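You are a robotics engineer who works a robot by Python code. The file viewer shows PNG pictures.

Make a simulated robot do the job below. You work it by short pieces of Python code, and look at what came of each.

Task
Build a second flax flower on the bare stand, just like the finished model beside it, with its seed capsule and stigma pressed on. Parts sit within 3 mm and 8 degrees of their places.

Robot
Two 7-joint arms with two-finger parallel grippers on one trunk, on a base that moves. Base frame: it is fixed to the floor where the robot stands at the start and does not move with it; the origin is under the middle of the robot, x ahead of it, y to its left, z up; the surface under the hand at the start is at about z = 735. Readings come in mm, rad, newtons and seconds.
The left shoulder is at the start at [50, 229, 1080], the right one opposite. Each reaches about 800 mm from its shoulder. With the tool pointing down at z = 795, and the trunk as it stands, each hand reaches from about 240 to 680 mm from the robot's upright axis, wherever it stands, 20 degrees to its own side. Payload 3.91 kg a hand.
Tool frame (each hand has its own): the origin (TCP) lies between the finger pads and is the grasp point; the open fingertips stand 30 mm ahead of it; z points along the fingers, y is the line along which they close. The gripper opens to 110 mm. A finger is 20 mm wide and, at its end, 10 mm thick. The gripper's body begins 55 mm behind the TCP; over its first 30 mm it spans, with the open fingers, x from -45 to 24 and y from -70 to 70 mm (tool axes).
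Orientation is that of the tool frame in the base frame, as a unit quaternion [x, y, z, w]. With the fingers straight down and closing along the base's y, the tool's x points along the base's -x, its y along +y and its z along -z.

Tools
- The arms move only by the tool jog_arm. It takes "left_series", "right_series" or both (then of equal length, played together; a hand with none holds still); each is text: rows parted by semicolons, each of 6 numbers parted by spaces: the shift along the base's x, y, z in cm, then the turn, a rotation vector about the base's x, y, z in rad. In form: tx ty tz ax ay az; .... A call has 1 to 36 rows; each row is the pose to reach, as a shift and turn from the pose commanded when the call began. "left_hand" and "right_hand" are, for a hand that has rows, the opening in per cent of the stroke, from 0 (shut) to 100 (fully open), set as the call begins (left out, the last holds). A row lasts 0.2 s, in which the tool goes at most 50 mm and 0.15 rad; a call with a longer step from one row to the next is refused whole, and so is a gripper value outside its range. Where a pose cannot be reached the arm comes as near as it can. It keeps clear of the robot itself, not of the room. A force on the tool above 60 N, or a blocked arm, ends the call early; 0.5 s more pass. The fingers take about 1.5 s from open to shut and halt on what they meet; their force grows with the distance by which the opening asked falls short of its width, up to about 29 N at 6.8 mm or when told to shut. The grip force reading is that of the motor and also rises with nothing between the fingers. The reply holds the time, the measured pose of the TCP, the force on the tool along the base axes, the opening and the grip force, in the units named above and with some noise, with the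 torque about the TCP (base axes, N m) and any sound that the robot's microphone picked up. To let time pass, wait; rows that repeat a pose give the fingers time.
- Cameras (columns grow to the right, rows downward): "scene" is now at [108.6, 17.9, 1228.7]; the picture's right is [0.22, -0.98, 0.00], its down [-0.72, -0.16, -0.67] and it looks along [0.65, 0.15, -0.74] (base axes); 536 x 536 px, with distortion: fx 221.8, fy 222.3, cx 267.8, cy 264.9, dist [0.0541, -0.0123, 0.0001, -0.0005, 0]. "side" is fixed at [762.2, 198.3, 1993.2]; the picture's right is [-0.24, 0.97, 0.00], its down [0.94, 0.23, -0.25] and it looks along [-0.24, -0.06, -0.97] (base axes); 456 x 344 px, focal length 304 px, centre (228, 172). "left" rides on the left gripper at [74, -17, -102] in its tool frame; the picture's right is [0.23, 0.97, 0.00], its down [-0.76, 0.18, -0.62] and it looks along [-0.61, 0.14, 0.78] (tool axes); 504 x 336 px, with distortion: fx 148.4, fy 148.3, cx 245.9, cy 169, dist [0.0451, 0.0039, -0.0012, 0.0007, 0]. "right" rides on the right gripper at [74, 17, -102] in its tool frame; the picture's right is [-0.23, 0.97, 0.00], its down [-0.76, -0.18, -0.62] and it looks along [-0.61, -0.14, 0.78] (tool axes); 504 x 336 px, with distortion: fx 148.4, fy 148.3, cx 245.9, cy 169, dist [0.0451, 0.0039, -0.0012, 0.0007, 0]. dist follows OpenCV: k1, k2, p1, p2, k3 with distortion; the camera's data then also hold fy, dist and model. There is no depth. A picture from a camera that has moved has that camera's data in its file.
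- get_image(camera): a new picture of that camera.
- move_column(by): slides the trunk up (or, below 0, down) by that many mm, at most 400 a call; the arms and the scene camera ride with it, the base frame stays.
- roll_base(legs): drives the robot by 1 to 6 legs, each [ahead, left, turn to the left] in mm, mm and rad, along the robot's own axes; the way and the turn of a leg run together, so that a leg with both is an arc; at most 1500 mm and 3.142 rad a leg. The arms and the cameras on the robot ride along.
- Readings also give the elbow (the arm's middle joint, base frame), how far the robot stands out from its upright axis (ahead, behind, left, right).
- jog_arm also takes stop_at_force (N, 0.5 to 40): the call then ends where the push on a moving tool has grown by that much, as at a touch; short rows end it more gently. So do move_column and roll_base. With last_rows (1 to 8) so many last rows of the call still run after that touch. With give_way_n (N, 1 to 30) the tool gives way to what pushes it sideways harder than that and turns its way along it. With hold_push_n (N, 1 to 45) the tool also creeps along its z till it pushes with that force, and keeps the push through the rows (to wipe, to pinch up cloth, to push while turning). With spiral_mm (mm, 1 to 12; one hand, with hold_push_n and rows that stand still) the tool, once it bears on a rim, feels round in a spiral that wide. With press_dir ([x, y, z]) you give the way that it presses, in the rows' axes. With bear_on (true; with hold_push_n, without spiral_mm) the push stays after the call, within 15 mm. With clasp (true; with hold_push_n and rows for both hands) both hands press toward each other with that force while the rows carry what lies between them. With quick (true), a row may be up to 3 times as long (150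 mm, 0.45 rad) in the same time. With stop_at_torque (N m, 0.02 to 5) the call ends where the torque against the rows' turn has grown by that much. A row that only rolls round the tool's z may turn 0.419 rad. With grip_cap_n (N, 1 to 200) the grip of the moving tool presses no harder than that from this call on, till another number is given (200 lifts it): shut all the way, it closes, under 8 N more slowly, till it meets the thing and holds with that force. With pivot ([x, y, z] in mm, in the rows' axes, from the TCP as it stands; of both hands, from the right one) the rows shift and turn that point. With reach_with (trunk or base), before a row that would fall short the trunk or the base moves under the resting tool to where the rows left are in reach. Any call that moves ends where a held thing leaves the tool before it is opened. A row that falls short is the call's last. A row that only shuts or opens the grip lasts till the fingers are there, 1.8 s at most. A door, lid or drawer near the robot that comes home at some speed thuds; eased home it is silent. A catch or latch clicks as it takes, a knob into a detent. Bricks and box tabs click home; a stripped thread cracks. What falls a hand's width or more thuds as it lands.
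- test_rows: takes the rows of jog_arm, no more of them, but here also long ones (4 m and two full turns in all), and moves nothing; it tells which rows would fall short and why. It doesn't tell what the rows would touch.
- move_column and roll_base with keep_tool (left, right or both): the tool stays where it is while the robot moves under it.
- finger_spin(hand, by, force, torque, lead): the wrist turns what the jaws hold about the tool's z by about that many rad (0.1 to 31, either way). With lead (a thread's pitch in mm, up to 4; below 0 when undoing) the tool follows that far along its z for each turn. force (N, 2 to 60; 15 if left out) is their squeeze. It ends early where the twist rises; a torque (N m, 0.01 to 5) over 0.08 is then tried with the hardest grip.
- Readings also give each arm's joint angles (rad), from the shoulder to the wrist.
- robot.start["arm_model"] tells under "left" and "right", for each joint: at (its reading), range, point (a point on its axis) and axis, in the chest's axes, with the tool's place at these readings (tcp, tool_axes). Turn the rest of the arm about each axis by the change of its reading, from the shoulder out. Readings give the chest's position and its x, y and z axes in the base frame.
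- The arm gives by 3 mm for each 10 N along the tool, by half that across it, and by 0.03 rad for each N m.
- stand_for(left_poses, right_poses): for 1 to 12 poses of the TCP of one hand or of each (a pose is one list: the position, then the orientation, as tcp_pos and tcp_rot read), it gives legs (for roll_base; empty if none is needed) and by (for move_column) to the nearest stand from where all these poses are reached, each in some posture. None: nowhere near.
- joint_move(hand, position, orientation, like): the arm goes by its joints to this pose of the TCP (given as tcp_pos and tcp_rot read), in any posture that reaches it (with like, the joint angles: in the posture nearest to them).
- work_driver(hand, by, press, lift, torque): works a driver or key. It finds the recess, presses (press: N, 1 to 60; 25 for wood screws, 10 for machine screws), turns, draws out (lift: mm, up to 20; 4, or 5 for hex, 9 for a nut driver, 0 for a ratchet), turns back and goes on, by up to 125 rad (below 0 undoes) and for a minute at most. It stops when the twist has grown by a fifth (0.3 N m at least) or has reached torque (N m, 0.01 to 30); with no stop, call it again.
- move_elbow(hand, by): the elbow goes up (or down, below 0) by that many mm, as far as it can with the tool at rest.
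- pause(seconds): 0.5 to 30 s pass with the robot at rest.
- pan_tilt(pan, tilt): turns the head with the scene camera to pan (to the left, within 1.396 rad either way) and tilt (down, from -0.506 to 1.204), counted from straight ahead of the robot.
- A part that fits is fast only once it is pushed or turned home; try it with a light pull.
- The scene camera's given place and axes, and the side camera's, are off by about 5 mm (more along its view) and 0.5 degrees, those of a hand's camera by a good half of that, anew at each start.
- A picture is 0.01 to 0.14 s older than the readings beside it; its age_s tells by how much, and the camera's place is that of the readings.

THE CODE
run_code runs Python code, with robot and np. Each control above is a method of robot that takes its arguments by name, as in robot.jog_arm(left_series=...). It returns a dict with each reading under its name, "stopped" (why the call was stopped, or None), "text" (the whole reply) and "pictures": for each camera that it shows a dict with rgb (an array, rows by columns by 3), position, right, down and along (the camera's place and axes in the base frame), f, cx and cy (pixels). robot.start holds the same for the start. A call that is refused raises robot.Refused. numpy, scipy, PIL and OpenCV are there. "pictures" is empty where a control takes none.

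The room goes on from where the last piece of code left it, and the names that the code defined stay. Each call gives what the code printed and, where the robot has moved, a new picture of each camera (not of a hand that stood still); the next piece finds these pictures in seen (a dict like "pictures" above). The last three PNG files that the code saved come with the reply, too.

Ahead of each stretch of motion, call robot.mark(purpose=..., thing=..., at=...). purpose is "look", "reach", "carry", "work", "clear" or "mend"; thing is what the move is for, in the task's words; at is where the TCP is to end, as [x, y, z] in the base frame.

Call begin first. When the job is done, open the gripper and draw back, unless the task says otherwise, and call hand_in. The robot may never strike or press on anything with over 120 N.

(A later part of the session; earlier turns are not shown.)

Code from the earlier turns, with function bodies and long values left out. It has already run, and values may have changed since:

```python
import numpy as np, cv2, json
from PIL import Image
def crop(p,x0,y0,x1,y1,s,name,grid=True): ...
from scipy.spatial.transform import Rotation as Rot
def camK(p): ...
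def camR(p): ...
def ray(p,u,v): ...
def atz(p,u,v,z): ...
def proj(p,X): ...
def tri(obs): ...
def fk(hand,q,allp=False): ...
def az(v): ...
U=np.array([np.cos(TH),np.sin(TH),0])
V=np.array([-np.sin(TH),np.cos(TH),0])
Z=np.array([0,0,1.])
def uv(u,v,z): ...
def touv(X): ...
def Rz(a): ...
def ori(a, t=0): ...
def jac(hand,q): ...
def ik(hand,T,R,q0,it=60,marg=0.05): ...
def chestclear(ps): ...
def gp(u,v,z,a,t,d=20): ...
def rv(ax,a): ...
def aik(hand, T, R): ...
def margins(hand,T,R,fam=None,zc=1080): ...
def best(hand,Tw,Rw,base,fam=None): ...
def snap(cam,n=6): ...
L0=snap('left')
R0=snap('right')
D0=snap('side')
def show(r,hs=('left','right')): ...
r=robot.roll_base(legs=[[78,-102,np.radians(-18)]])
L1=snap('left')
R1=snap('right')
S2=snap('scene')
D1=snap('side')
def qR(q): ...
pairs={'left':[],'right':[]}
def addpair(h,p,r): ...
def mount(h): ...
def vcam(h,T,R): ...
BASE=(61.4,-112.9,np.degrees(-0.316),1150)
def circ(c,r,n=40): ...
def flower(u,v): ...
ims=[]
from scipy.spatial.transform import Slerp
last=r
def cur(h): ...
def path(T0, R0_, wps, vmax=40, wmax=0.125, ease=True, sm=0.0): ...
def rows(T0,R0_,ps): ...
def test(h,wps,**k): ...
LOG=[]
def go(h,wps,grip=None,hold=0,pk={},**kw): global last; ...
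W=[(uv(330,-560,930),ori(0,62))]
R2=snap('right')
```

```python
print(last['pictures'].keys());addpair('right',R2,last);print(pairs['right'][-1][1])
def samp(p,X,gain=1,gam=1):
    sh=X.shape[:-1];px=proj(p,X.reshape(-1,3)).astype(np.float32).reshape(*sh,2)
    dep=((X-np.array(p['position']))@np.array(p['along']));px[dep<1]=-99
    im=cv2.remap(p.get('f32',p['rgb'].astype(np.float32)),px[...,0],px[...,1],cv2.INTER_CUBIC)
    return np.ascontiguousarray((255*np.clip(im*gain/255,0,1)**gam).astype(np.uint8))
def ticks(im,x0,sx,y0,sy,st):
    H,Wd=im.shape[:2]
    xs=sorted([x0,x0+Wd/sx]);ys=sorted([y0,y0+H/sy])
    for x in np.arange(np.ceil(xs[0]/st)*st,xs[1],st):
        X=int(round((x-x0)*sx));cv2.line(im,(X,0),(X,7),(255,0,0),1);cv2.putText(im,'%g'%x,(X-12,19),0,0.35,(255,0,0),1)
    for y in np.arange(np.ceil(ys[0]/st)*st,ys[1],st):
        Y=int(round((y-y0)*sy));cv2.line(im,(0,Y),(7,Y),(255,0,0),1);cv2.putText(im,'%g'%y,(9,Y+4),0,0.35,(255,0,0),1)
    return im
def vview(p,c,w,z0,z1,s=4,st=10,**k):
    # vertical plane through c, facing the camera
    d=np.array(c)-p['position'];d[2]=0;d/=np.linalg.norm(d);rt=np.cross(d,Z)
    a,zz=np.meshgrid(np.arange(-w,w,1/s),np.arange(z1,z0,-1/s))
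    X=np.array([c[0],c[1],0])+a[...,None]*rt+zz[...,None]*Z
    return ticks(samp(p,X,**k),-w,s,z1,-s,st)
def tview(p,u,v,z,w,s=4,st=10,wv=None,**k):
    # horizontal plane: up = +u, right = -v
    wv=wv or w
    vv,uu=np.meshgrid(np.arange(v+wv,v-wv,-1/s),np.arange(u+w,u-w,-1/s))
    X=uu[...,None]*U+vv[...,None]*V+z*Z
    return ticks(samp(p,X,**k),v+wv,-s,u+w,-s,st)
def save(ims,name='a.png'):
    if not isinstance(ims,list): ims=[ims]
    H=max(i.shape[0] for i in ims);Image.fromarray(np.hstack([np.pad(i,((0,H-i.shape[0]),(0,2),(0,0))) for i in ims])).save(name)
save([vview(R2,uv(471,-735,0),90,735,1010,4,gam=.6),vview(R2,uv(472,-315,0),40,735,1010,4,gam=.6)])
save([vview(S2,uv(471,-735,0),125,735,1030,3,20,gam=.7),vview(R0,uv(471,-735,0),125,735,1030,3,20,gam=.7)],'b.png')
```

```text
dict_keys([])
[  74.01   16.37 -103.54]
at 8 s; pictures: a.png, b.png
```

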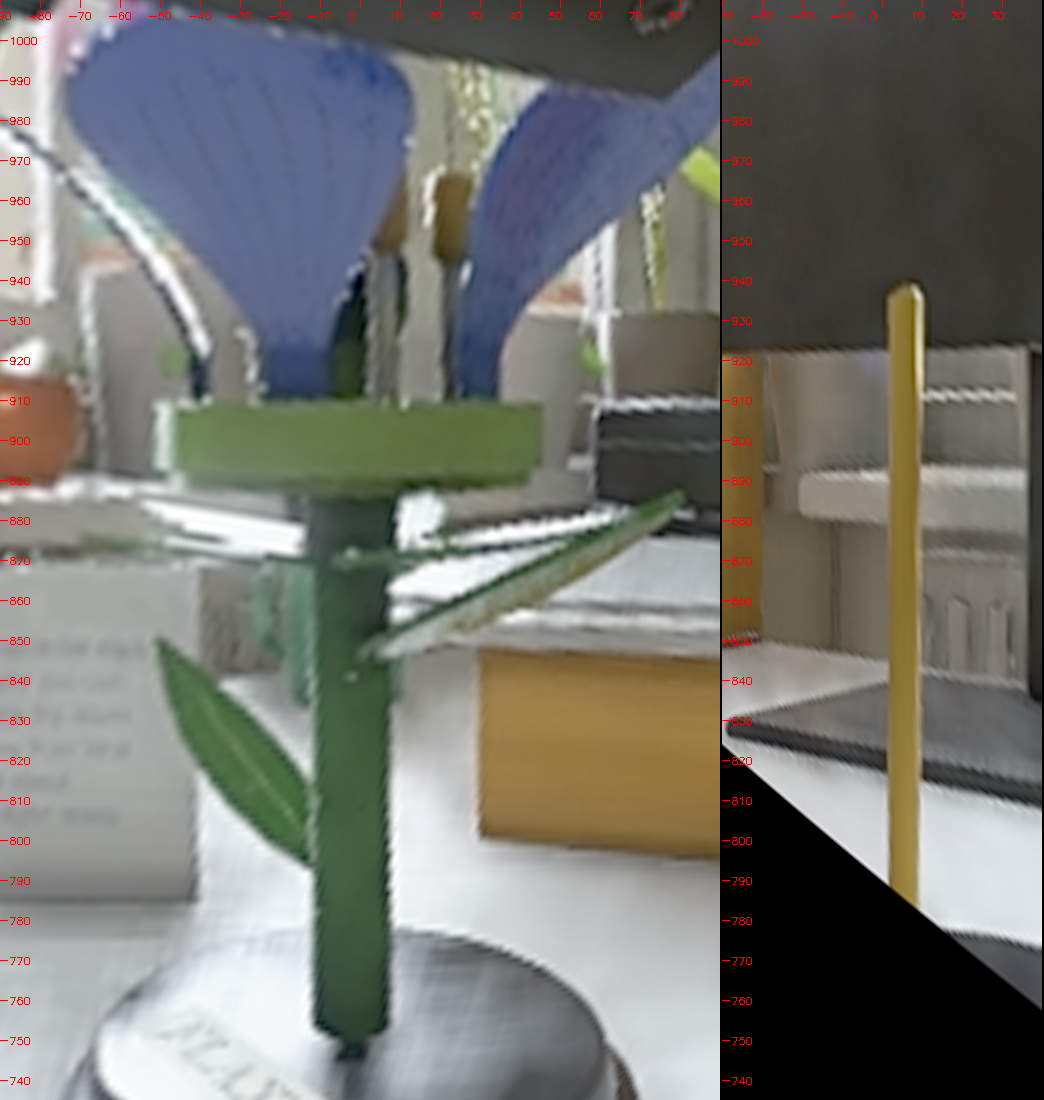

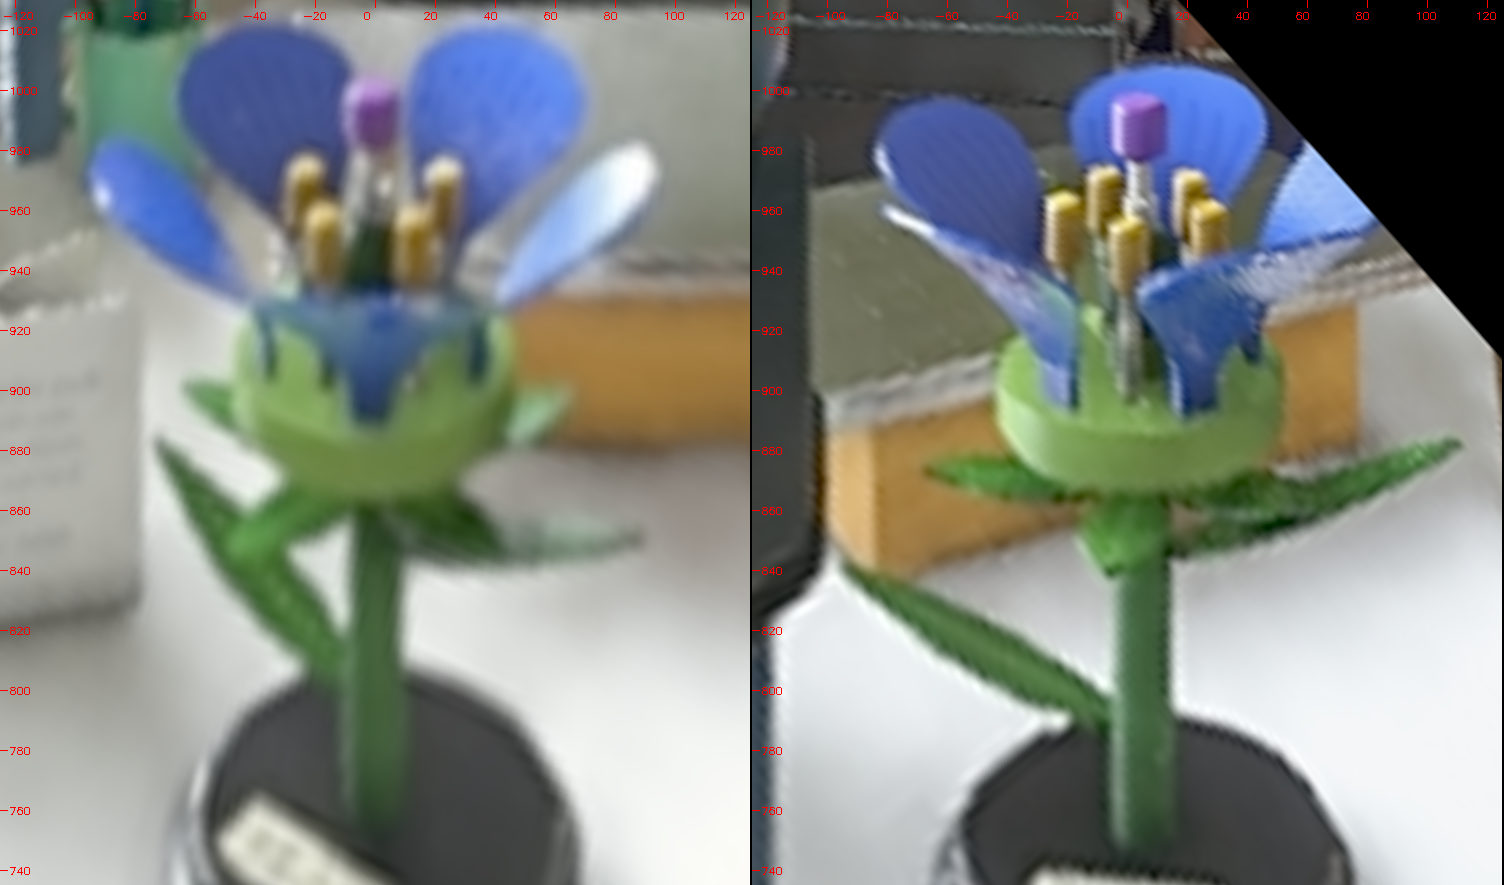

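```python
save([tview(p,471,-735,756,75,2.6,20) for p in (R2,R1,S2,R0)])
save([tview(p,472,-315,756,75,2.6,20) for p in (L1,R1,S2,R0)],'b.png')
```

```text
at 8 s; pictures: a.png, b.png
```

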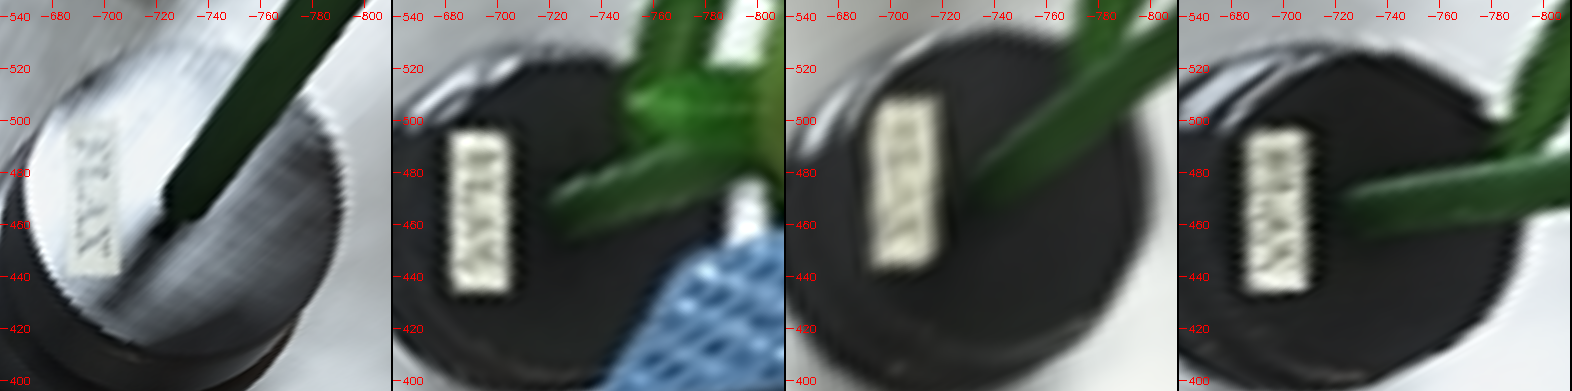

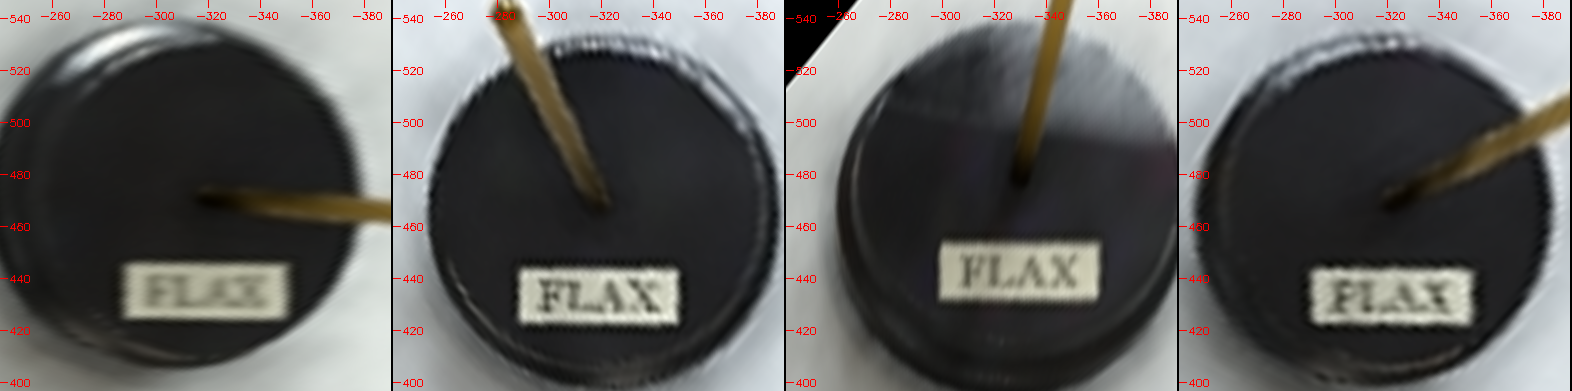

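```python
def vpix(p,c,a,z):
    d=np.array(c)-p['position'];d[2]=0;d/=np.linalg.norm(d);rt=np.cross(d,Z)
    return proj(p,np.array([c[0],c[1],z])+a*rt)[0]
c=uv(471,-735,0)
views={'R2':R2,'S2':S2,'R0':R0,'R1':R1,'D':D0}
obs={'stig':{'S2':vpix(S2,c,-1.5,1001),'R0':vpix(R0,c,4,997),'D':(14.3,158.5)},
'foot':{'S2':proj(S2,uv(477,-740,756))[0],'R0':proj(R0,uv(466,-733,756))[0],'R2':proj(R2,uv(470,-731,756))[0],'R1':proj(R1,uv(465.5,-728,756))[0]},
'LL':{'R2':vpix(R2,c,-50.5,850.5),'S2':vpix(S2,c,-73,884),'R0':vpix(R0,c,-96,843),'R1':(225.5,184.7),'D':(38.8,196.5)},
'UL':{'R2':vpix(R2,c,81,887),'S2':vpix(S2,c,90,851),'R0':vpix(R0,c,111,882)},
'sepA':{'S2':vpix(S2,c,-64,902),'R0':vpix(R0,c,-68,873),'R1':(220.5,185.5)},
'sepB':{'S2':vpix(S2,c,-49,845),'R0':vpix(R0,c,-4,838),'R1':(212.7,166.5)},
'an1':{'S2':vpix(S2,c,-16,960),'R0':vpix(R0,c,0,956),'D':(28,161)},
'an2':{'S2':vpix(S2,c,-23,976),'R0':vpix(R0,c,-21,964),'D':(22,168)},
'an3':{'S2':vpix(S2,c,14,959),'R0':vpix(R0,c,27,962),'D':(24,154.7),'R2':vpix(R2,c,4,967)},
'an4':{'S2':vpix(S2,c,23,975),'R0':vpix(R0,c,21,972),'R2':vpix(R2,c,23,967)},
}
# per-view shift, from the label position in each view
def shifted(p,d): q=dict(p);q['position']=np.array(p['position'])+d;return q
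vs=dict(views);vs['S2']=shifted(S2,uv(-8,9,0));vs['R0']=shifted(R0,uv(3,2,0));vs['R1']=shifted(R1,uv(3.5,-3,0))
for k,o in obs.items():
    X,e=tri([(vs[n],*px) for n,px in o.items()]);w=touv(X);print(k,w,e,'az %.1f r %.1f'%(az(w-[469.5,-731.5,0]),np.hypot(w[0]-469.5,w[1]+731.5)))
save([tview(vs[n],469.5,-731.5,909,70,2.8,20) for n in ('S2','R0','R1','D')])
save([tview(vs[n],469.5,-731.5,882,110,1.8,20) for n in ('S2','R0','R1','D')],'b.png')
```

```text
stig [ 468.47 -729.95  998.16] [0.4, 1.0, 0.7] az 123.5 r 1.9
foot [ 468.85 -730.44  756.54] [0.2, 0.1, 0.2, 0.1] az 121.7 r 1.2
LL [ 571.5  -730.2   836.22] [0.5, 1.1, 1.2, 0.8, 1.1] az 0.7 r 102.0
UL [ 364.08 -731.37  892.59] [1.2, 1.3, 1.6] az 179.9 r 105.4
sepA [ 538.34 -710.83  879.01] [0.9, 0.4, 1.2] az 16.7 r 71.9
sepB [ 467.66 -658.77  881.02] [0.4, 1.8, 1.9] az 91.5 r 72.8
an1 [ 468.05 -704.75  966.73] [1.6, 1.5, 1.2] az 93.1 r 26.8
an2 [ 492.51 -722.61  966.59] [1.9, 0.9, 1.5] az 21.1 r 24.7
an3 [ 444.99 -723.    965.14] [1.9, 2.1, 1.6, 3.3] az 160.9 r 25.9
an4 [ 454.98 -752.36  966.56] [0.9, 0.2, 0.7] az -124.8 r 25.4
at 8 s; pictures: a.png, b.png
```

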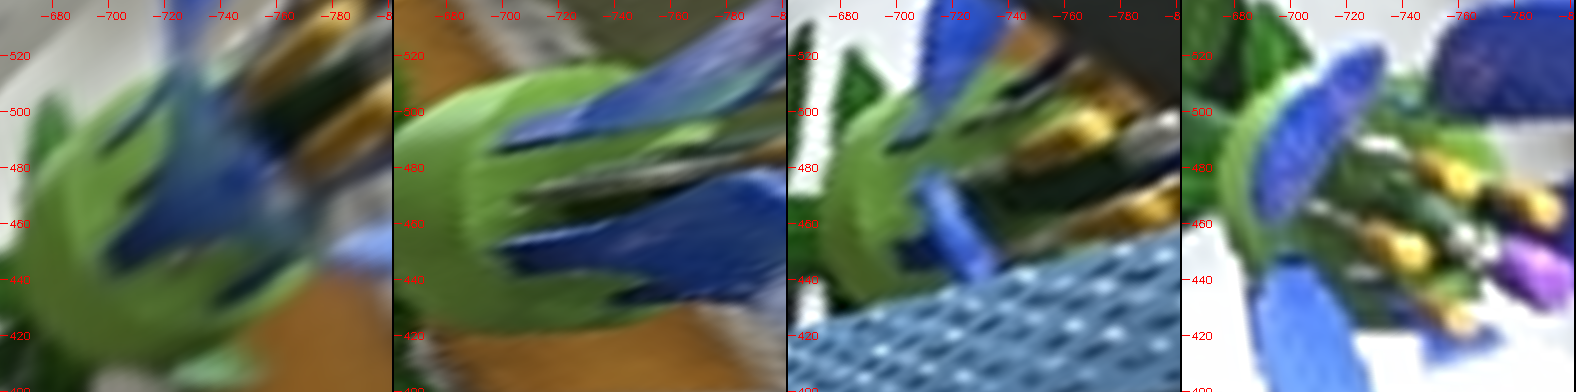

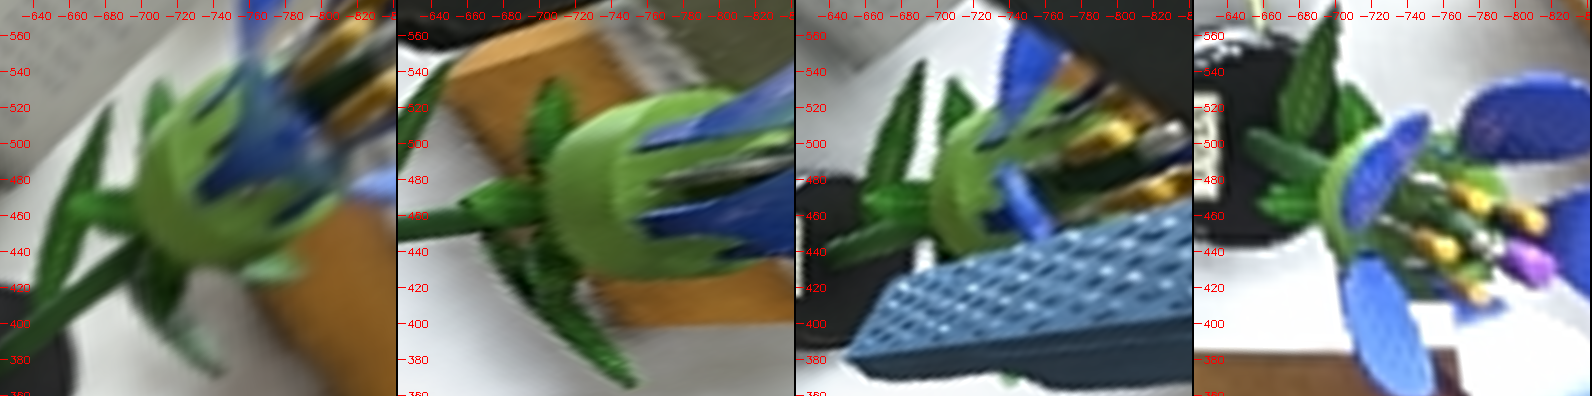

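```python
save([tview(p,520,130,775,60,4.0,10,wv=110) for p in (L0,)]);save([tview(p,520,130,775,60,4.0,10,wv=110) for p in (L1,)],'b.png')
save([tview(L0,440,200,775,100,3.2,20,wv=210)],'c.png')
```

```text
at 8 s; pictures: a.png, b.png, c.png
```

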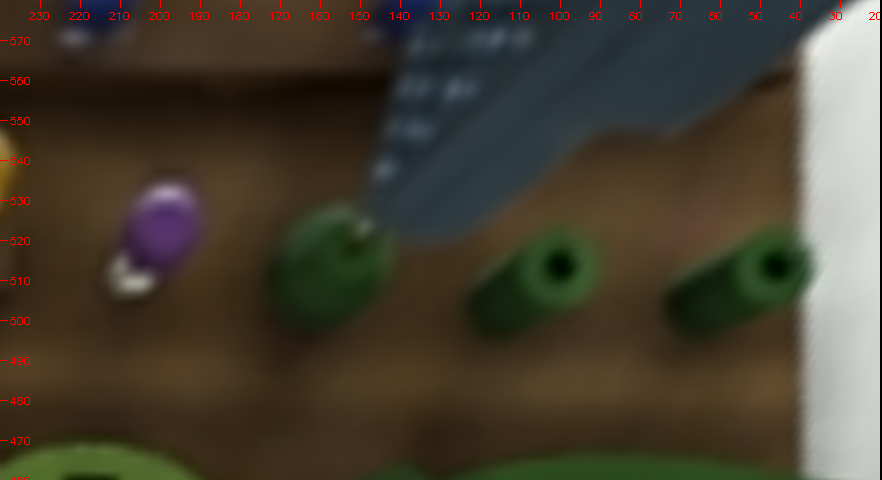

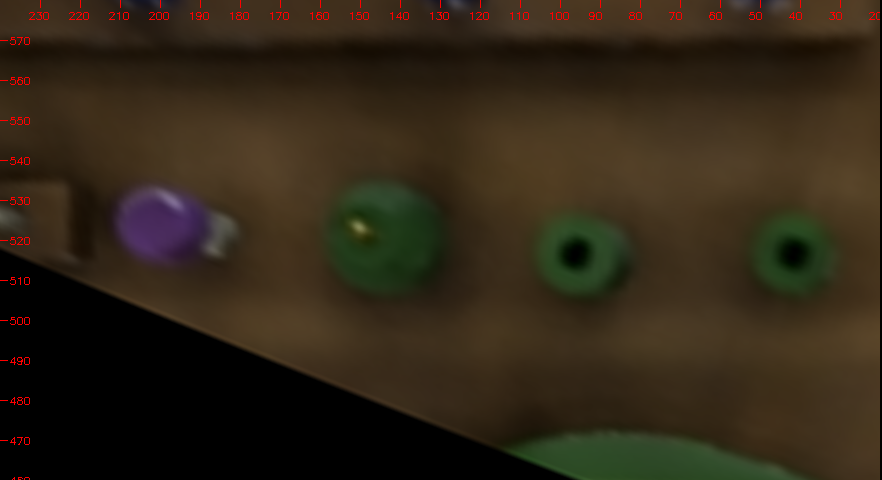

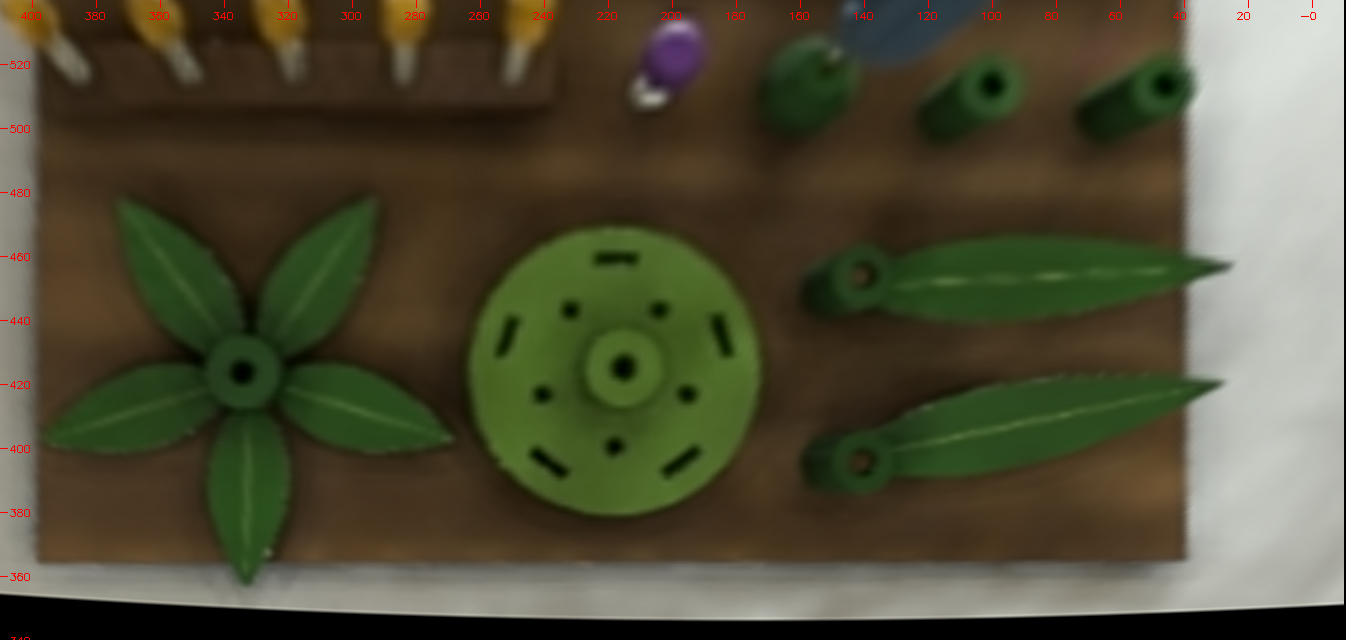

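```python
def tpix(p,u,v,z): return proj(p,uv(u,v,z))[0]
for k,a,b in [('slR',(513.5,46),(516.5,41.5)),('slL',(513.5,100),(516.7,96))]:
    X,e=tri([(L0,*tpix(L0,*a,775)),(L1,*tpix(L1,*b,775))]);print(k,touv(X),e)
su,sv=469,-321
chk={'sl pick':gp(516.5,41.5,760,-25,42),'sl top':gp(su,sv,965,-25,42),'sl low':gp(su,sv,775,-25,42),
'l1 pick':gp(399,136,764,69,-44),'l1 top':gp(su,sv,970,240,-44),'l1 low':gp(su,sv,807,240,-44),
'l1 top45':gp(su,sv,970,228,-44),'l1 low45':gp(su,sv,807,228,-44),
'l2 pick':gp(457,137,764,-60,42),'l2 top':gp(su,sv,970,-60,42),'l2 low':gp(su,sv,860,-60,42)}
for k in chk:
    m,q,E=best('left',*chk[k],BASE,-1);print(k,round(m,2),q,E)
t=test('left',[gp(516.5,41.5,810,-25,42),gp(516.5,41.5,760,-25,42)])
```

```text
slR [516.26  41.6  768.58] [0.6, 0.6]
slL [516.32  96.84 768.86] [0.7, 0.7]
sl pick 0.3 [-0.74  0.45  0.39  2.21  0.47 -0.84  0.17] [-122.35  370.01 -216.59]
sl top 0.4 [ 1.65  0.47 -1.75  2.11  0.84 -1.59  1.83] [334.41 352.4   19.63]
sl low 0.59 [ 1.27  0.39 -1.98  1.85  0.39 -1.39  1.97] [328.   329.65 -95.31]
l1 pick 0.32 [-0.78  0.57  0.78  1.77  1.62 -1.68  1.29] [-118.24  408.6  -189.58]
l1 top 0.21 [ 1.94 -0.17 -2.25  1.2   1.94 -1.8  -0.41] [337.02 160.66  97.21]
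l1 low 0.21 [ 1.43 -0.17 -2.1   0.96  1.48 -1.79 -0.36] [348.24 160.11 -52.98]
l1 top45 0.26 [ 1.99 -0.15 -2.24  1.35  1.85 -1.71 -0.48] [333.01 168.26 112.77]
l1 low45 0.26 [ 1.46 -0.12 -2.11  1.14  1.37 -1.75 -0.41] [352.43 173.54 -44.28]
l2 pick 0.35 [-0.8   0.3   0.89  1.97  1.43 -1.24 -1.19] [-150.22  335.15 -212.47]
l2 top 0.32 [ 0.71  0.47 -0.7   2.2   0.59 -1.65  0.55] [ 246.54  357.05 -203.65]
l2 low 0.42 [ 0.68  0.65 -1.03  2.09  0.46 -1.24  0.72] [ 219.34  403.55 -193.27]
10 every row is in reach
at 8 s; pictures: scene, side
```

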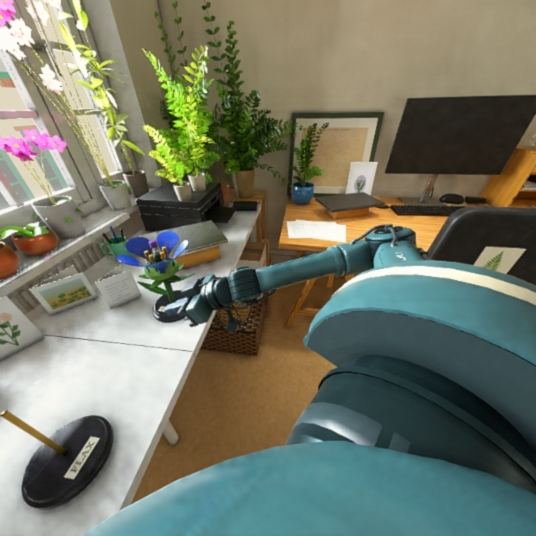

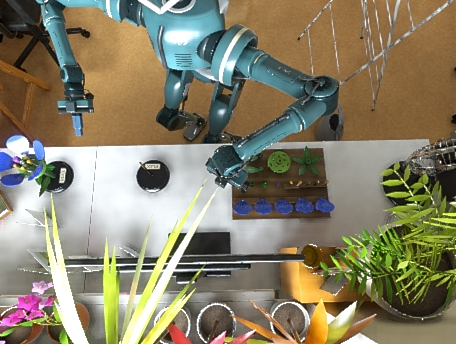

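```python
Wp=gp(516.3,41.6,812,-25,42)
robot.mark(purpose="reach",thing="first stem sleeve",at=list(gp(516.3,41.6,760,-25,42)[0]))
last=robot.pan_tilt(pan=0.45,tilt=0.8)
go('left',[Wp],grip=38)
L2=snap('left');addpair('left',L2,last);print(pairs['left'][-1][1]);S4=snap('scene')
crop(L2,130,0,400,200,5,'a.png');crop(S4,40,180,300,400,4,'b.png')
```

```text
t 12.0 stopped None
left uvz [505.34  46.08 827.8 ] F [-0.1, 0.0, 0.7] T [0.01, -0.02, 0.0] gap 37.6 gf 0.0 q [-0.752, 0.476, 0.504, 2.358, 0.559, -1.004, 0.188]
chest [62.7, -112.7, 1149.5] [61.6, -113.9, -0.316]
  rows 9 err uvz [ 1.17 -1.18  0.94] rot deg [-0.11  0.12 -0.25]
[  74.44  -16.11 -102.9 ]
at 12 s; pictures: scene, left, side, a.png, b.png
```

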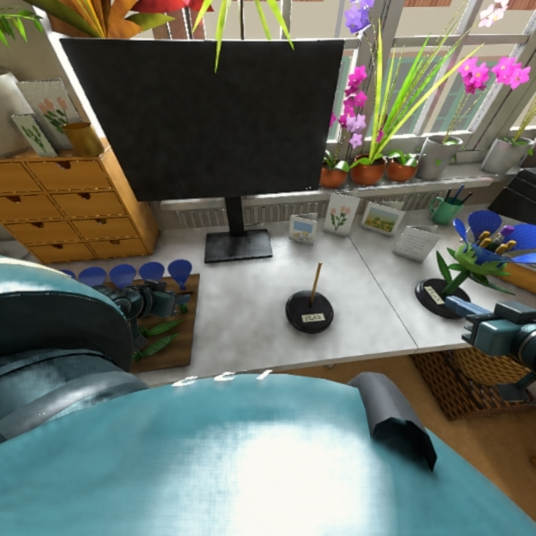

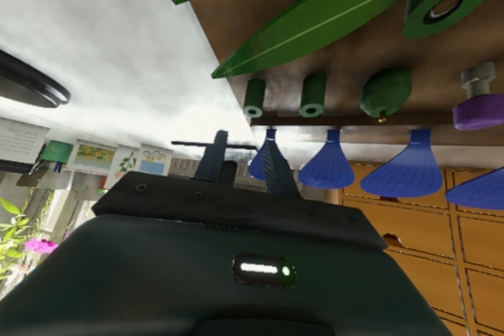

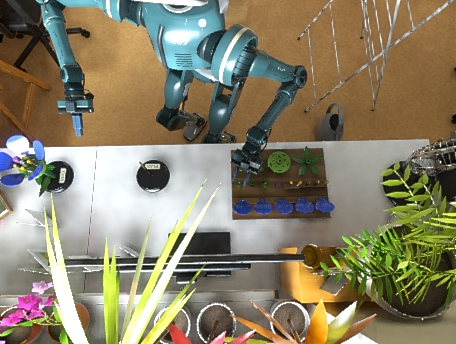

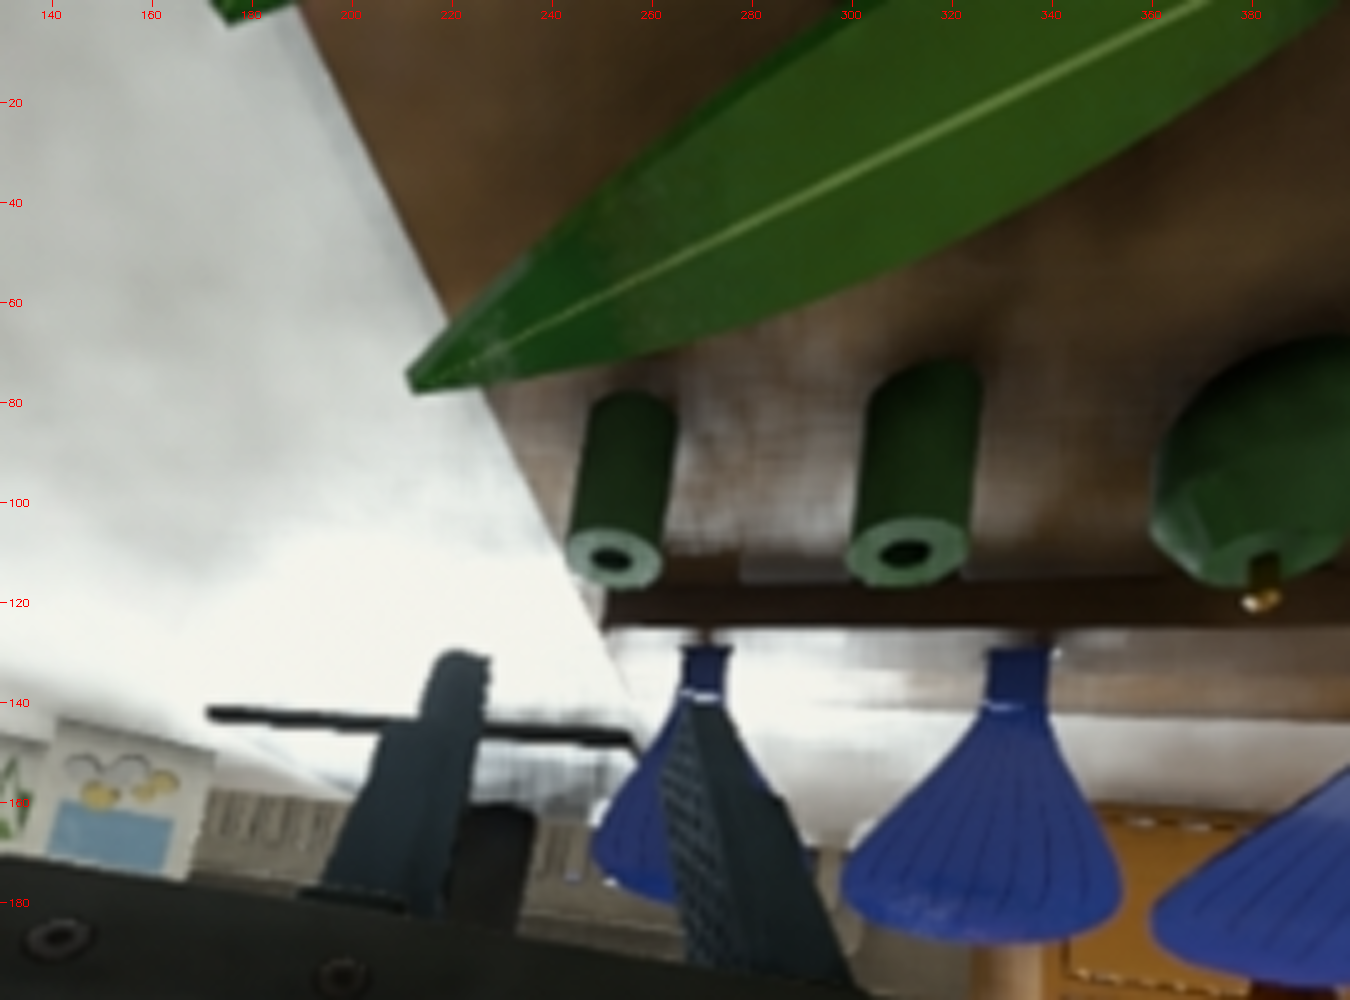

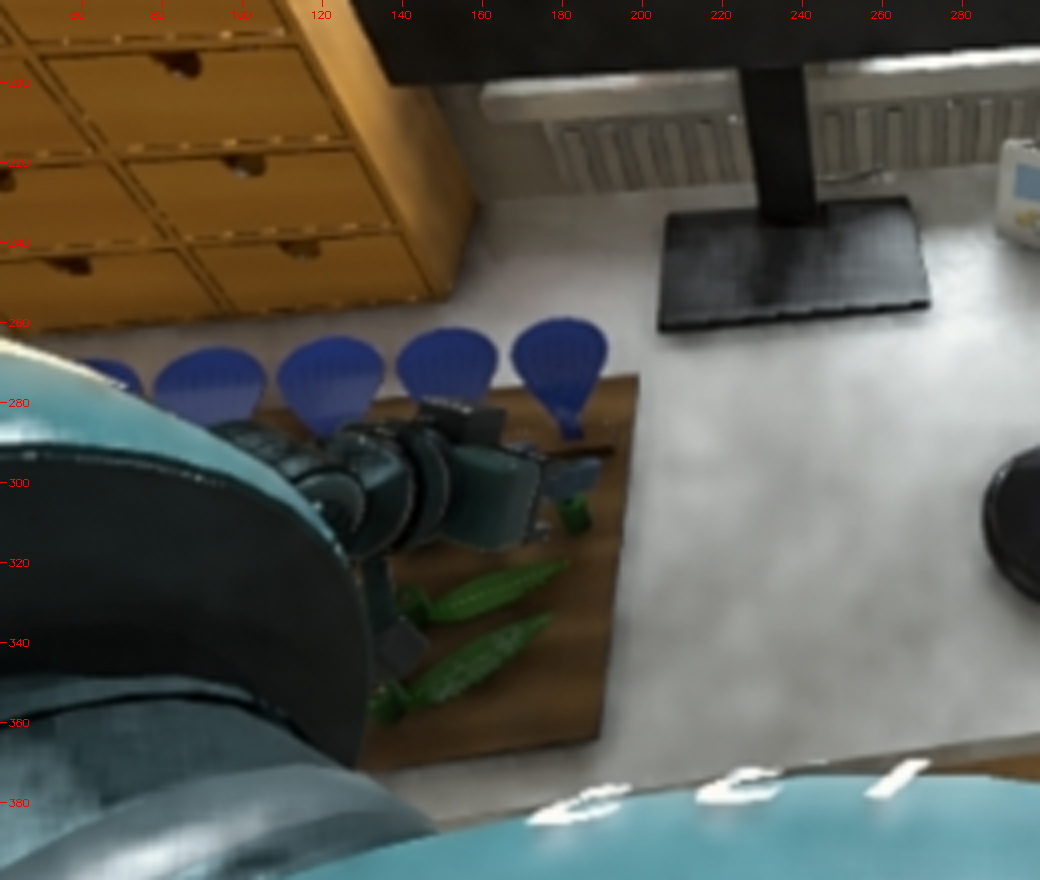

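```python
def blob(p,px,r=4,dark=True,ch=1,frac=0.5):
    im=p['f32'][...,ch] if ch is not None else p['f32'].mean(2);s=8
    x,y=px
    for _ in range(3):
        gx,gy=np.meshgrid(np.arange(-r,r+1e-6,1/s),np.arange(-r,r+1e-6,1/s))
        c=cv2.remap(im,(gx+x).astype(np.float32),(gy+y).astype(np.float32),cv2.INTER_CUBIC)
        if not dark:c=-c
        rr=np.hypot(gx,gy);lo=c[rr<r*.6].min();hi=np.median(c[(rr>r*.8)&(rr<=r)])
        w=np.clip(lo+frac*1.3*(hi-lo)-c,0,None)*(rr<=r);x+=(w*gx).sum()/w.sum();y+=(w*gy).sum()/w.sum()
    return np.array([x,y])
for k,g,a in [('slR',(251.5,111),(516.3,41.6,768.7)),('slL',(310.3,109.5),(516.3,96.8,768.7))]:
    o=[(L0,*blob(L0,tpix(L0,*a),3.2)),(L1,*blob(L1,tpix(L1,*a),3.2)),(L2,*blob(L2,g,5.5))]
    X,e=tri(o);print(k,touv(X),e,touv(atz(*o[2],768.7)))
save([vview(L2,uv(516.3,41.6,0),18,730,795,7,5,gam=.6),vview(L2,uv(516.3,96.8,0),18,730,795,7,5,gam=.6),vview(L2,uv(519,148,0),22,730,795,7,5,gam=.6),vview(L2,uv(519,197,0),22,730,795,7,5,gam=.6)])
save([vview(L2,uv(580,131,0),50,735,840,6,5,gam=.6),vview(L2,uv(457,137,0),40,735,800,6,5,gam=.6)],'b.png')
```

```text
slR [516.05  42.01 770.68] [1.2, 0.7, 0.7] [520.33  40.47 768.7 ]
slL [516.2   96.74 770.54] [1.3, 0.6, 1.1] [520.37  96.26 768.7 ]
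at 12 s; pictures: a.png, b.png
```

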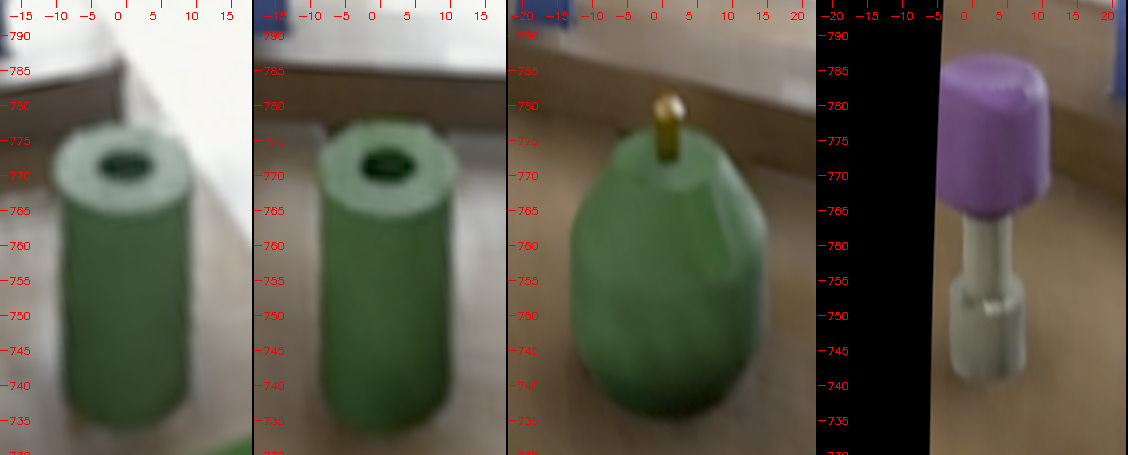

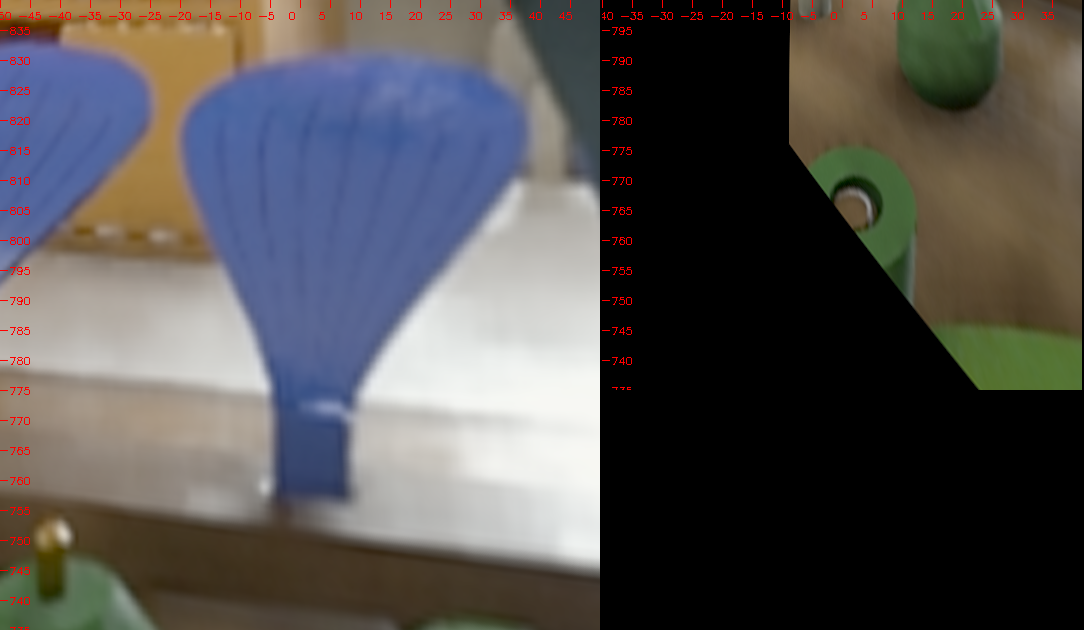

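```python
g=gp(516.1,41.9,762,-25,42)
go('left',[g],pk=dict(vmax=25),stop_at_force=8)
L3a=snap('left');addpair('left',L3a,last);print(pairs['left'][-1][1])
crop(L3a,170,70,330,200,7,'a.png')
```

```text
t 14.3 stopped None
left uvz [503.23  47.47 777.9 ] F [0.8, -0.2, -0.2] T [0.01, -0.05, -0.01] gap 37.6 gf 0.1 q [-0.738, 0.414, 0.41, 2.229, 0.48, -0.857, 0.138]
chest [62.7, -112.7, 1149.5] [61.6, -113.9, -0.316]
  rows 4 err uvz [-0.74 -0.08  1.04] rot deg [-0.04 -0.36  0.41]
[  75.2   -15.97 -102.42]
at 14 s; pictures: scene, left, side, a.png
```

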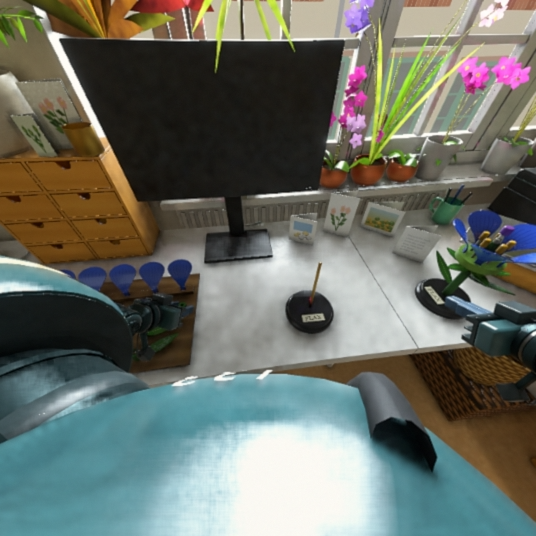

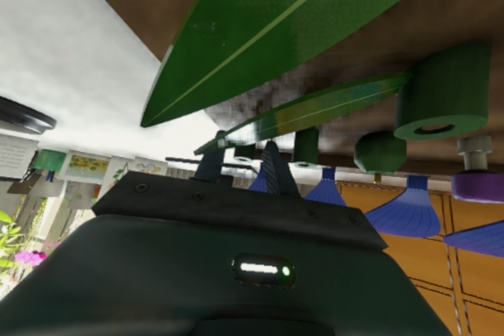

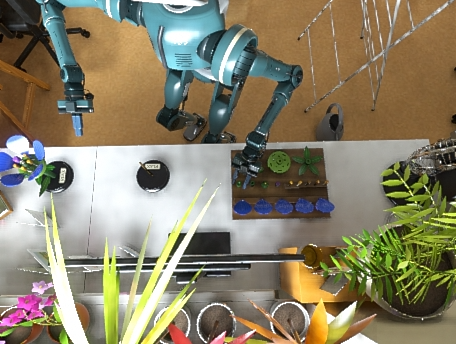

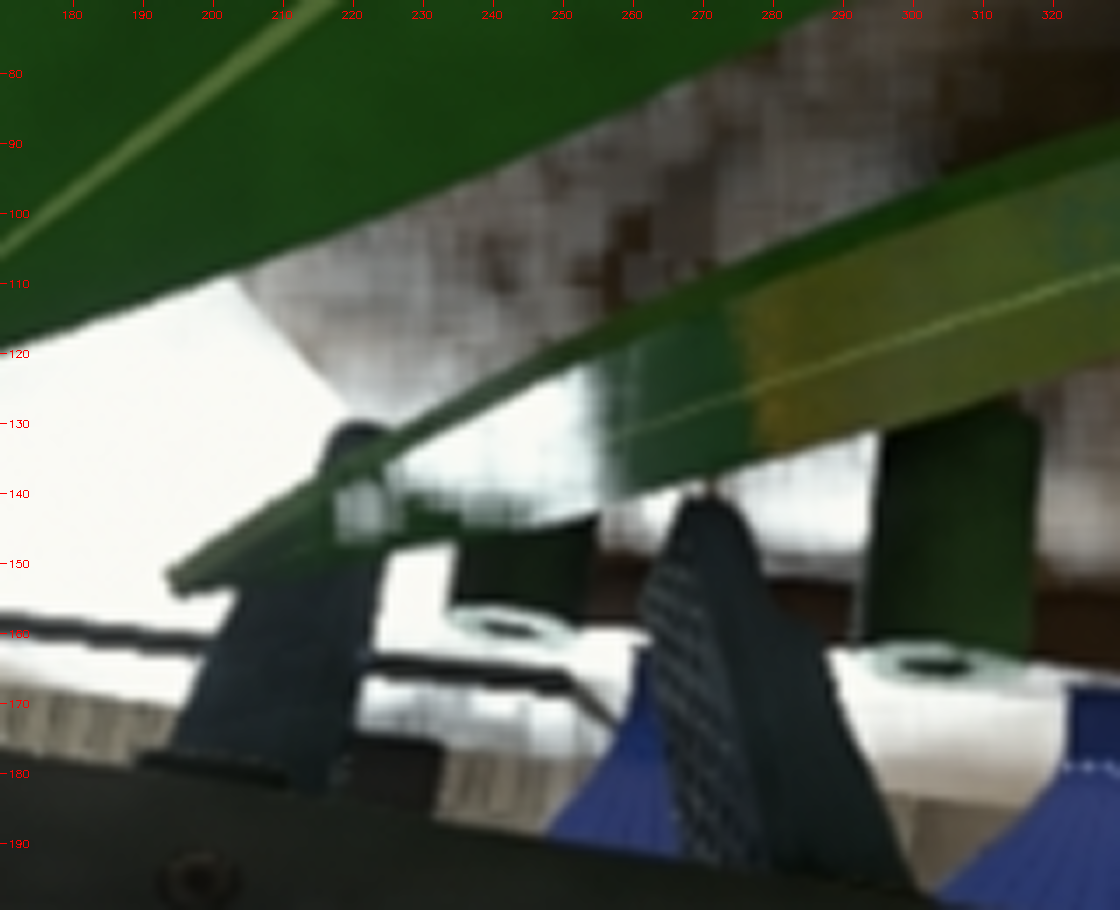

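```python
MT={'left':np.array([74.,-17,-102]),'right':np.array([74.,17,-102])}
MR={'left':Rot.from_matrix([m for m,t in pairs['left']]).mean().as_matrix(),'right':Rot.from_matrix([m for m,t in pairs['right']]).mean().as_matrix()}
def camtcp(h,p):
    R=camR(p).T@MR[h].T;return np.array(p['position'])-R@MT[h],R
def fkw(h,r):
    T,R=fk(h,r[h+'_joint angles']);C=np.array(r['chest axes']).T;return C@T+r['chest position'],C@R
def cmp(h,p,r):
    Tc,Rc=camtcp(h,p);Tf,Rf=fkw(h,r);T=np.array(r[h+'_tcp_pos']);R=qR(r[h+'_tcp_rot'])
    print('cam-read',touv(Tc-T),np.degrees(Rot.from_matrix(Rc@R.T).as_rotvec()),' cam-fk',touv(Tc-Tf),np.degrees(Rot.from_matrix(Rc@Rf.T).as_rotvec()))
cmp('left',L0,robot.start);cmp('left',L1,r);cmp('left',L2,LOG[1][2]);cmp('left',L3a,LOG[2][2])
cmp('right',R0,robot.start);cmp('right',R1,r);cmp('right',R2,LOG[0][2])
for k,p,g_ in [('L2',L2,(251.5,111)),('L3',L3a,(242.3,159))]:
    print(k,touv(p['position']),touv(camtcp('left',p)[0]))
o=[(L1,*blob(L1,tpix(L1,516.3,96.8,770),3.2)),(L2,*blob(L2,(310.3,109.5),5.5)),(L3a,303.3,164.6)];X,e=tri(o);print(touv(X),e)
print(MR['left'].T.round(4))
```

```text
cam-read [ 0.57  0.96 -1.61] [ 0.04 -0.06 -0.11]  cam-fk [-0.66  0.57 -0.77] [ 0.03  0.02 -0.14]
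cam-read [1.37 0.86 0.15] [0.05 0.07 0.01]  cam-fk [ 1.22  0.8  -0.69] [ 0.14 -0.   -0.13]
cam-read [-0.41  1.39  0.32] [-0.02  0.03  0.09]  cam-fk [0.64 0.38 0.04] [ 0.01 -0.14  0.07]
cam-read [-0.67  1.27 -0.43] [-0.1  -0.03 -0.05]  cam-fk [-1.13  0.5  -0.97] [-0.03 -0.08  0.06]
cam-read [ 1.42  0.31 -0.66] [ 0.04 -0.04 -0.05]  cam-fk [-0.15  0.06  0.15] [-0.02 -0.11  0.19]
cam-read [-0.06  0.08 -1.07] [ 0.06 -0.06  0.05]  cam-fk [ 1.52 -0.07 -1.38] [ 0.05 -0.04  0.23]
cam-read [-1.37 -0.85  0.56] [-0.07  0.06 -0.11]  cam-fk [-0.72 -1.2  -0.44] [-0.04  0.02  0.04]
L2 [386.23  84.51 854.7 ] [504.93  47.47 828.12]
L3 [383.3   84.78 802.9 ] [502.57  48.74 777.47]
[516.88  96.27 770.4 ] [0.8, 0.5, 0.7]
[[ 0.23  0.97 -0.  ]
 [-0.76  0.18 -0.62]
 [-0.61  0.14  0.78]]
at 14 s; pictures: none, as the robot has not moved
```

```python
CMD={}
def cmd(h):
    if h not in CMD: CMD[h]=cur(h)
    return CMD[h]
def go(h,wps,grip=None,hold=0,pk={},quiet=False,**kw):
    # rows are counted from the tracked commanded pose
    global last
    T0,R0_=cmd(h);ps=path(T0,R0_,wps,**pk) if wps else [];ps+=[ps[-1] if ps else (T0,R0_)]*hold
    a={h+'_series':rows(T0,R0_,ps)}
    if grip is not None: a[h+'_hand']=float(np.clip(grip/110*100,0,100))
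    last=robot.jog_arm(**a,**kw);LOG.append((h,ps[-1],last))
    T,R=cur(h)
    CMD[h]=(T,R) if (last['stopped'] or 'hold_push_n' in kw or 'give_way_n' in kw) else ps[-1]
    print('t',last['clock'],'stop',last['stopped'],'uvz',touv(T),'F',touv(last[h+'_contact_force']),'Tq',last[h+'_ft_torque'],'gap',last[h+'_finger_gap'],'gf',last[h+'_grasp_force'])
    if not quiet: print('   rows',len(ps),'err',touv(T-ps[-1][0]),'rot',np.degrees(Rot.from_matrix(R@ps[-1][1].T).as_rotvec()),'q',last[h+'_joint angles'],'chest z',last['chest position'][2])
    ex=[l for l in last['text'].split('\n') if not any(l.startswith(k) for k in ('clock','left_','right_','trunk','robot x','stands','chest','head'))]
    if ex: print('   ',ex)
    return last
CMD['left']=(np.array(g[0])+uv(0,0,.5),g[1])
go('left',[],grip=0,hold=1,grip_cap_n=15)
L3=snap('left')
robot.mark(purpose="carry",thing="first stem sleeve",at=list(gp(su,sv,777,-25,42)[0]))
go('left',[gp(516.1,41.9,835,-25,42),gp(480,-240,985,-25,42),gp(su,sv,985,-25,42),gp(su,sv,970,-25,42)],pk=dict(sm=25))
L4=snap('left');R4=snap('right');S5=snap('scene');cmp('left',L4,last)
save([vview(p,uv(su,sv,0),30,900,1000,8,5,gam=.6) for p in (L4,R4,S5)])
```

```text
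t 15.7 stop None uvz [502.99  47.33 777.7 ] F [ 0.31 -0.39  0.  ] Tq [0.06, 0.02, 0.0] gap 18.2 gf 13.3
   rows 1 err [-0.98 -0.23  0.34] rot [-0.22  0.02  0.33] q [-0.737, 0.415, 0.41, 2.229, 0.483, -0.864, 0.14] chest z 1149.5
    ["left joints allow a turn about the tool's z of: [4.538, -1.222]"]
t 17.0 stop None uvz [498.87  -5.51 876.5 ] F [ 0.   0.  -0.3] Tq [0.03, 0.0, 0.02] gap 17.9 gf 13.3
   rows 14 err [  42.    309.84 -108.36] rot [-0.21  0.17  0.33] q [-0.571, 0.517, 0.386, 2.513, 0.438, -1.285, 0.361] chest z 1149.5
    ['left hand out of reach, approached as far as the arm can: row 4 (row 4: joint 4 at its end (1 is at the shoulder); short by 6.0 mm and 0.0 rad)', "left joints allow a turn about the tool's z of: [4.189, -1.396]"]
cam-read [-1.15  1.55 -0.26] [-0.   -0.03 -0.03]  cam-fk [-0.62  0.46 -0.76] [-0.07 -0.08 -0.08]
at 17 s; pictures: scene, left, side, a.png
```

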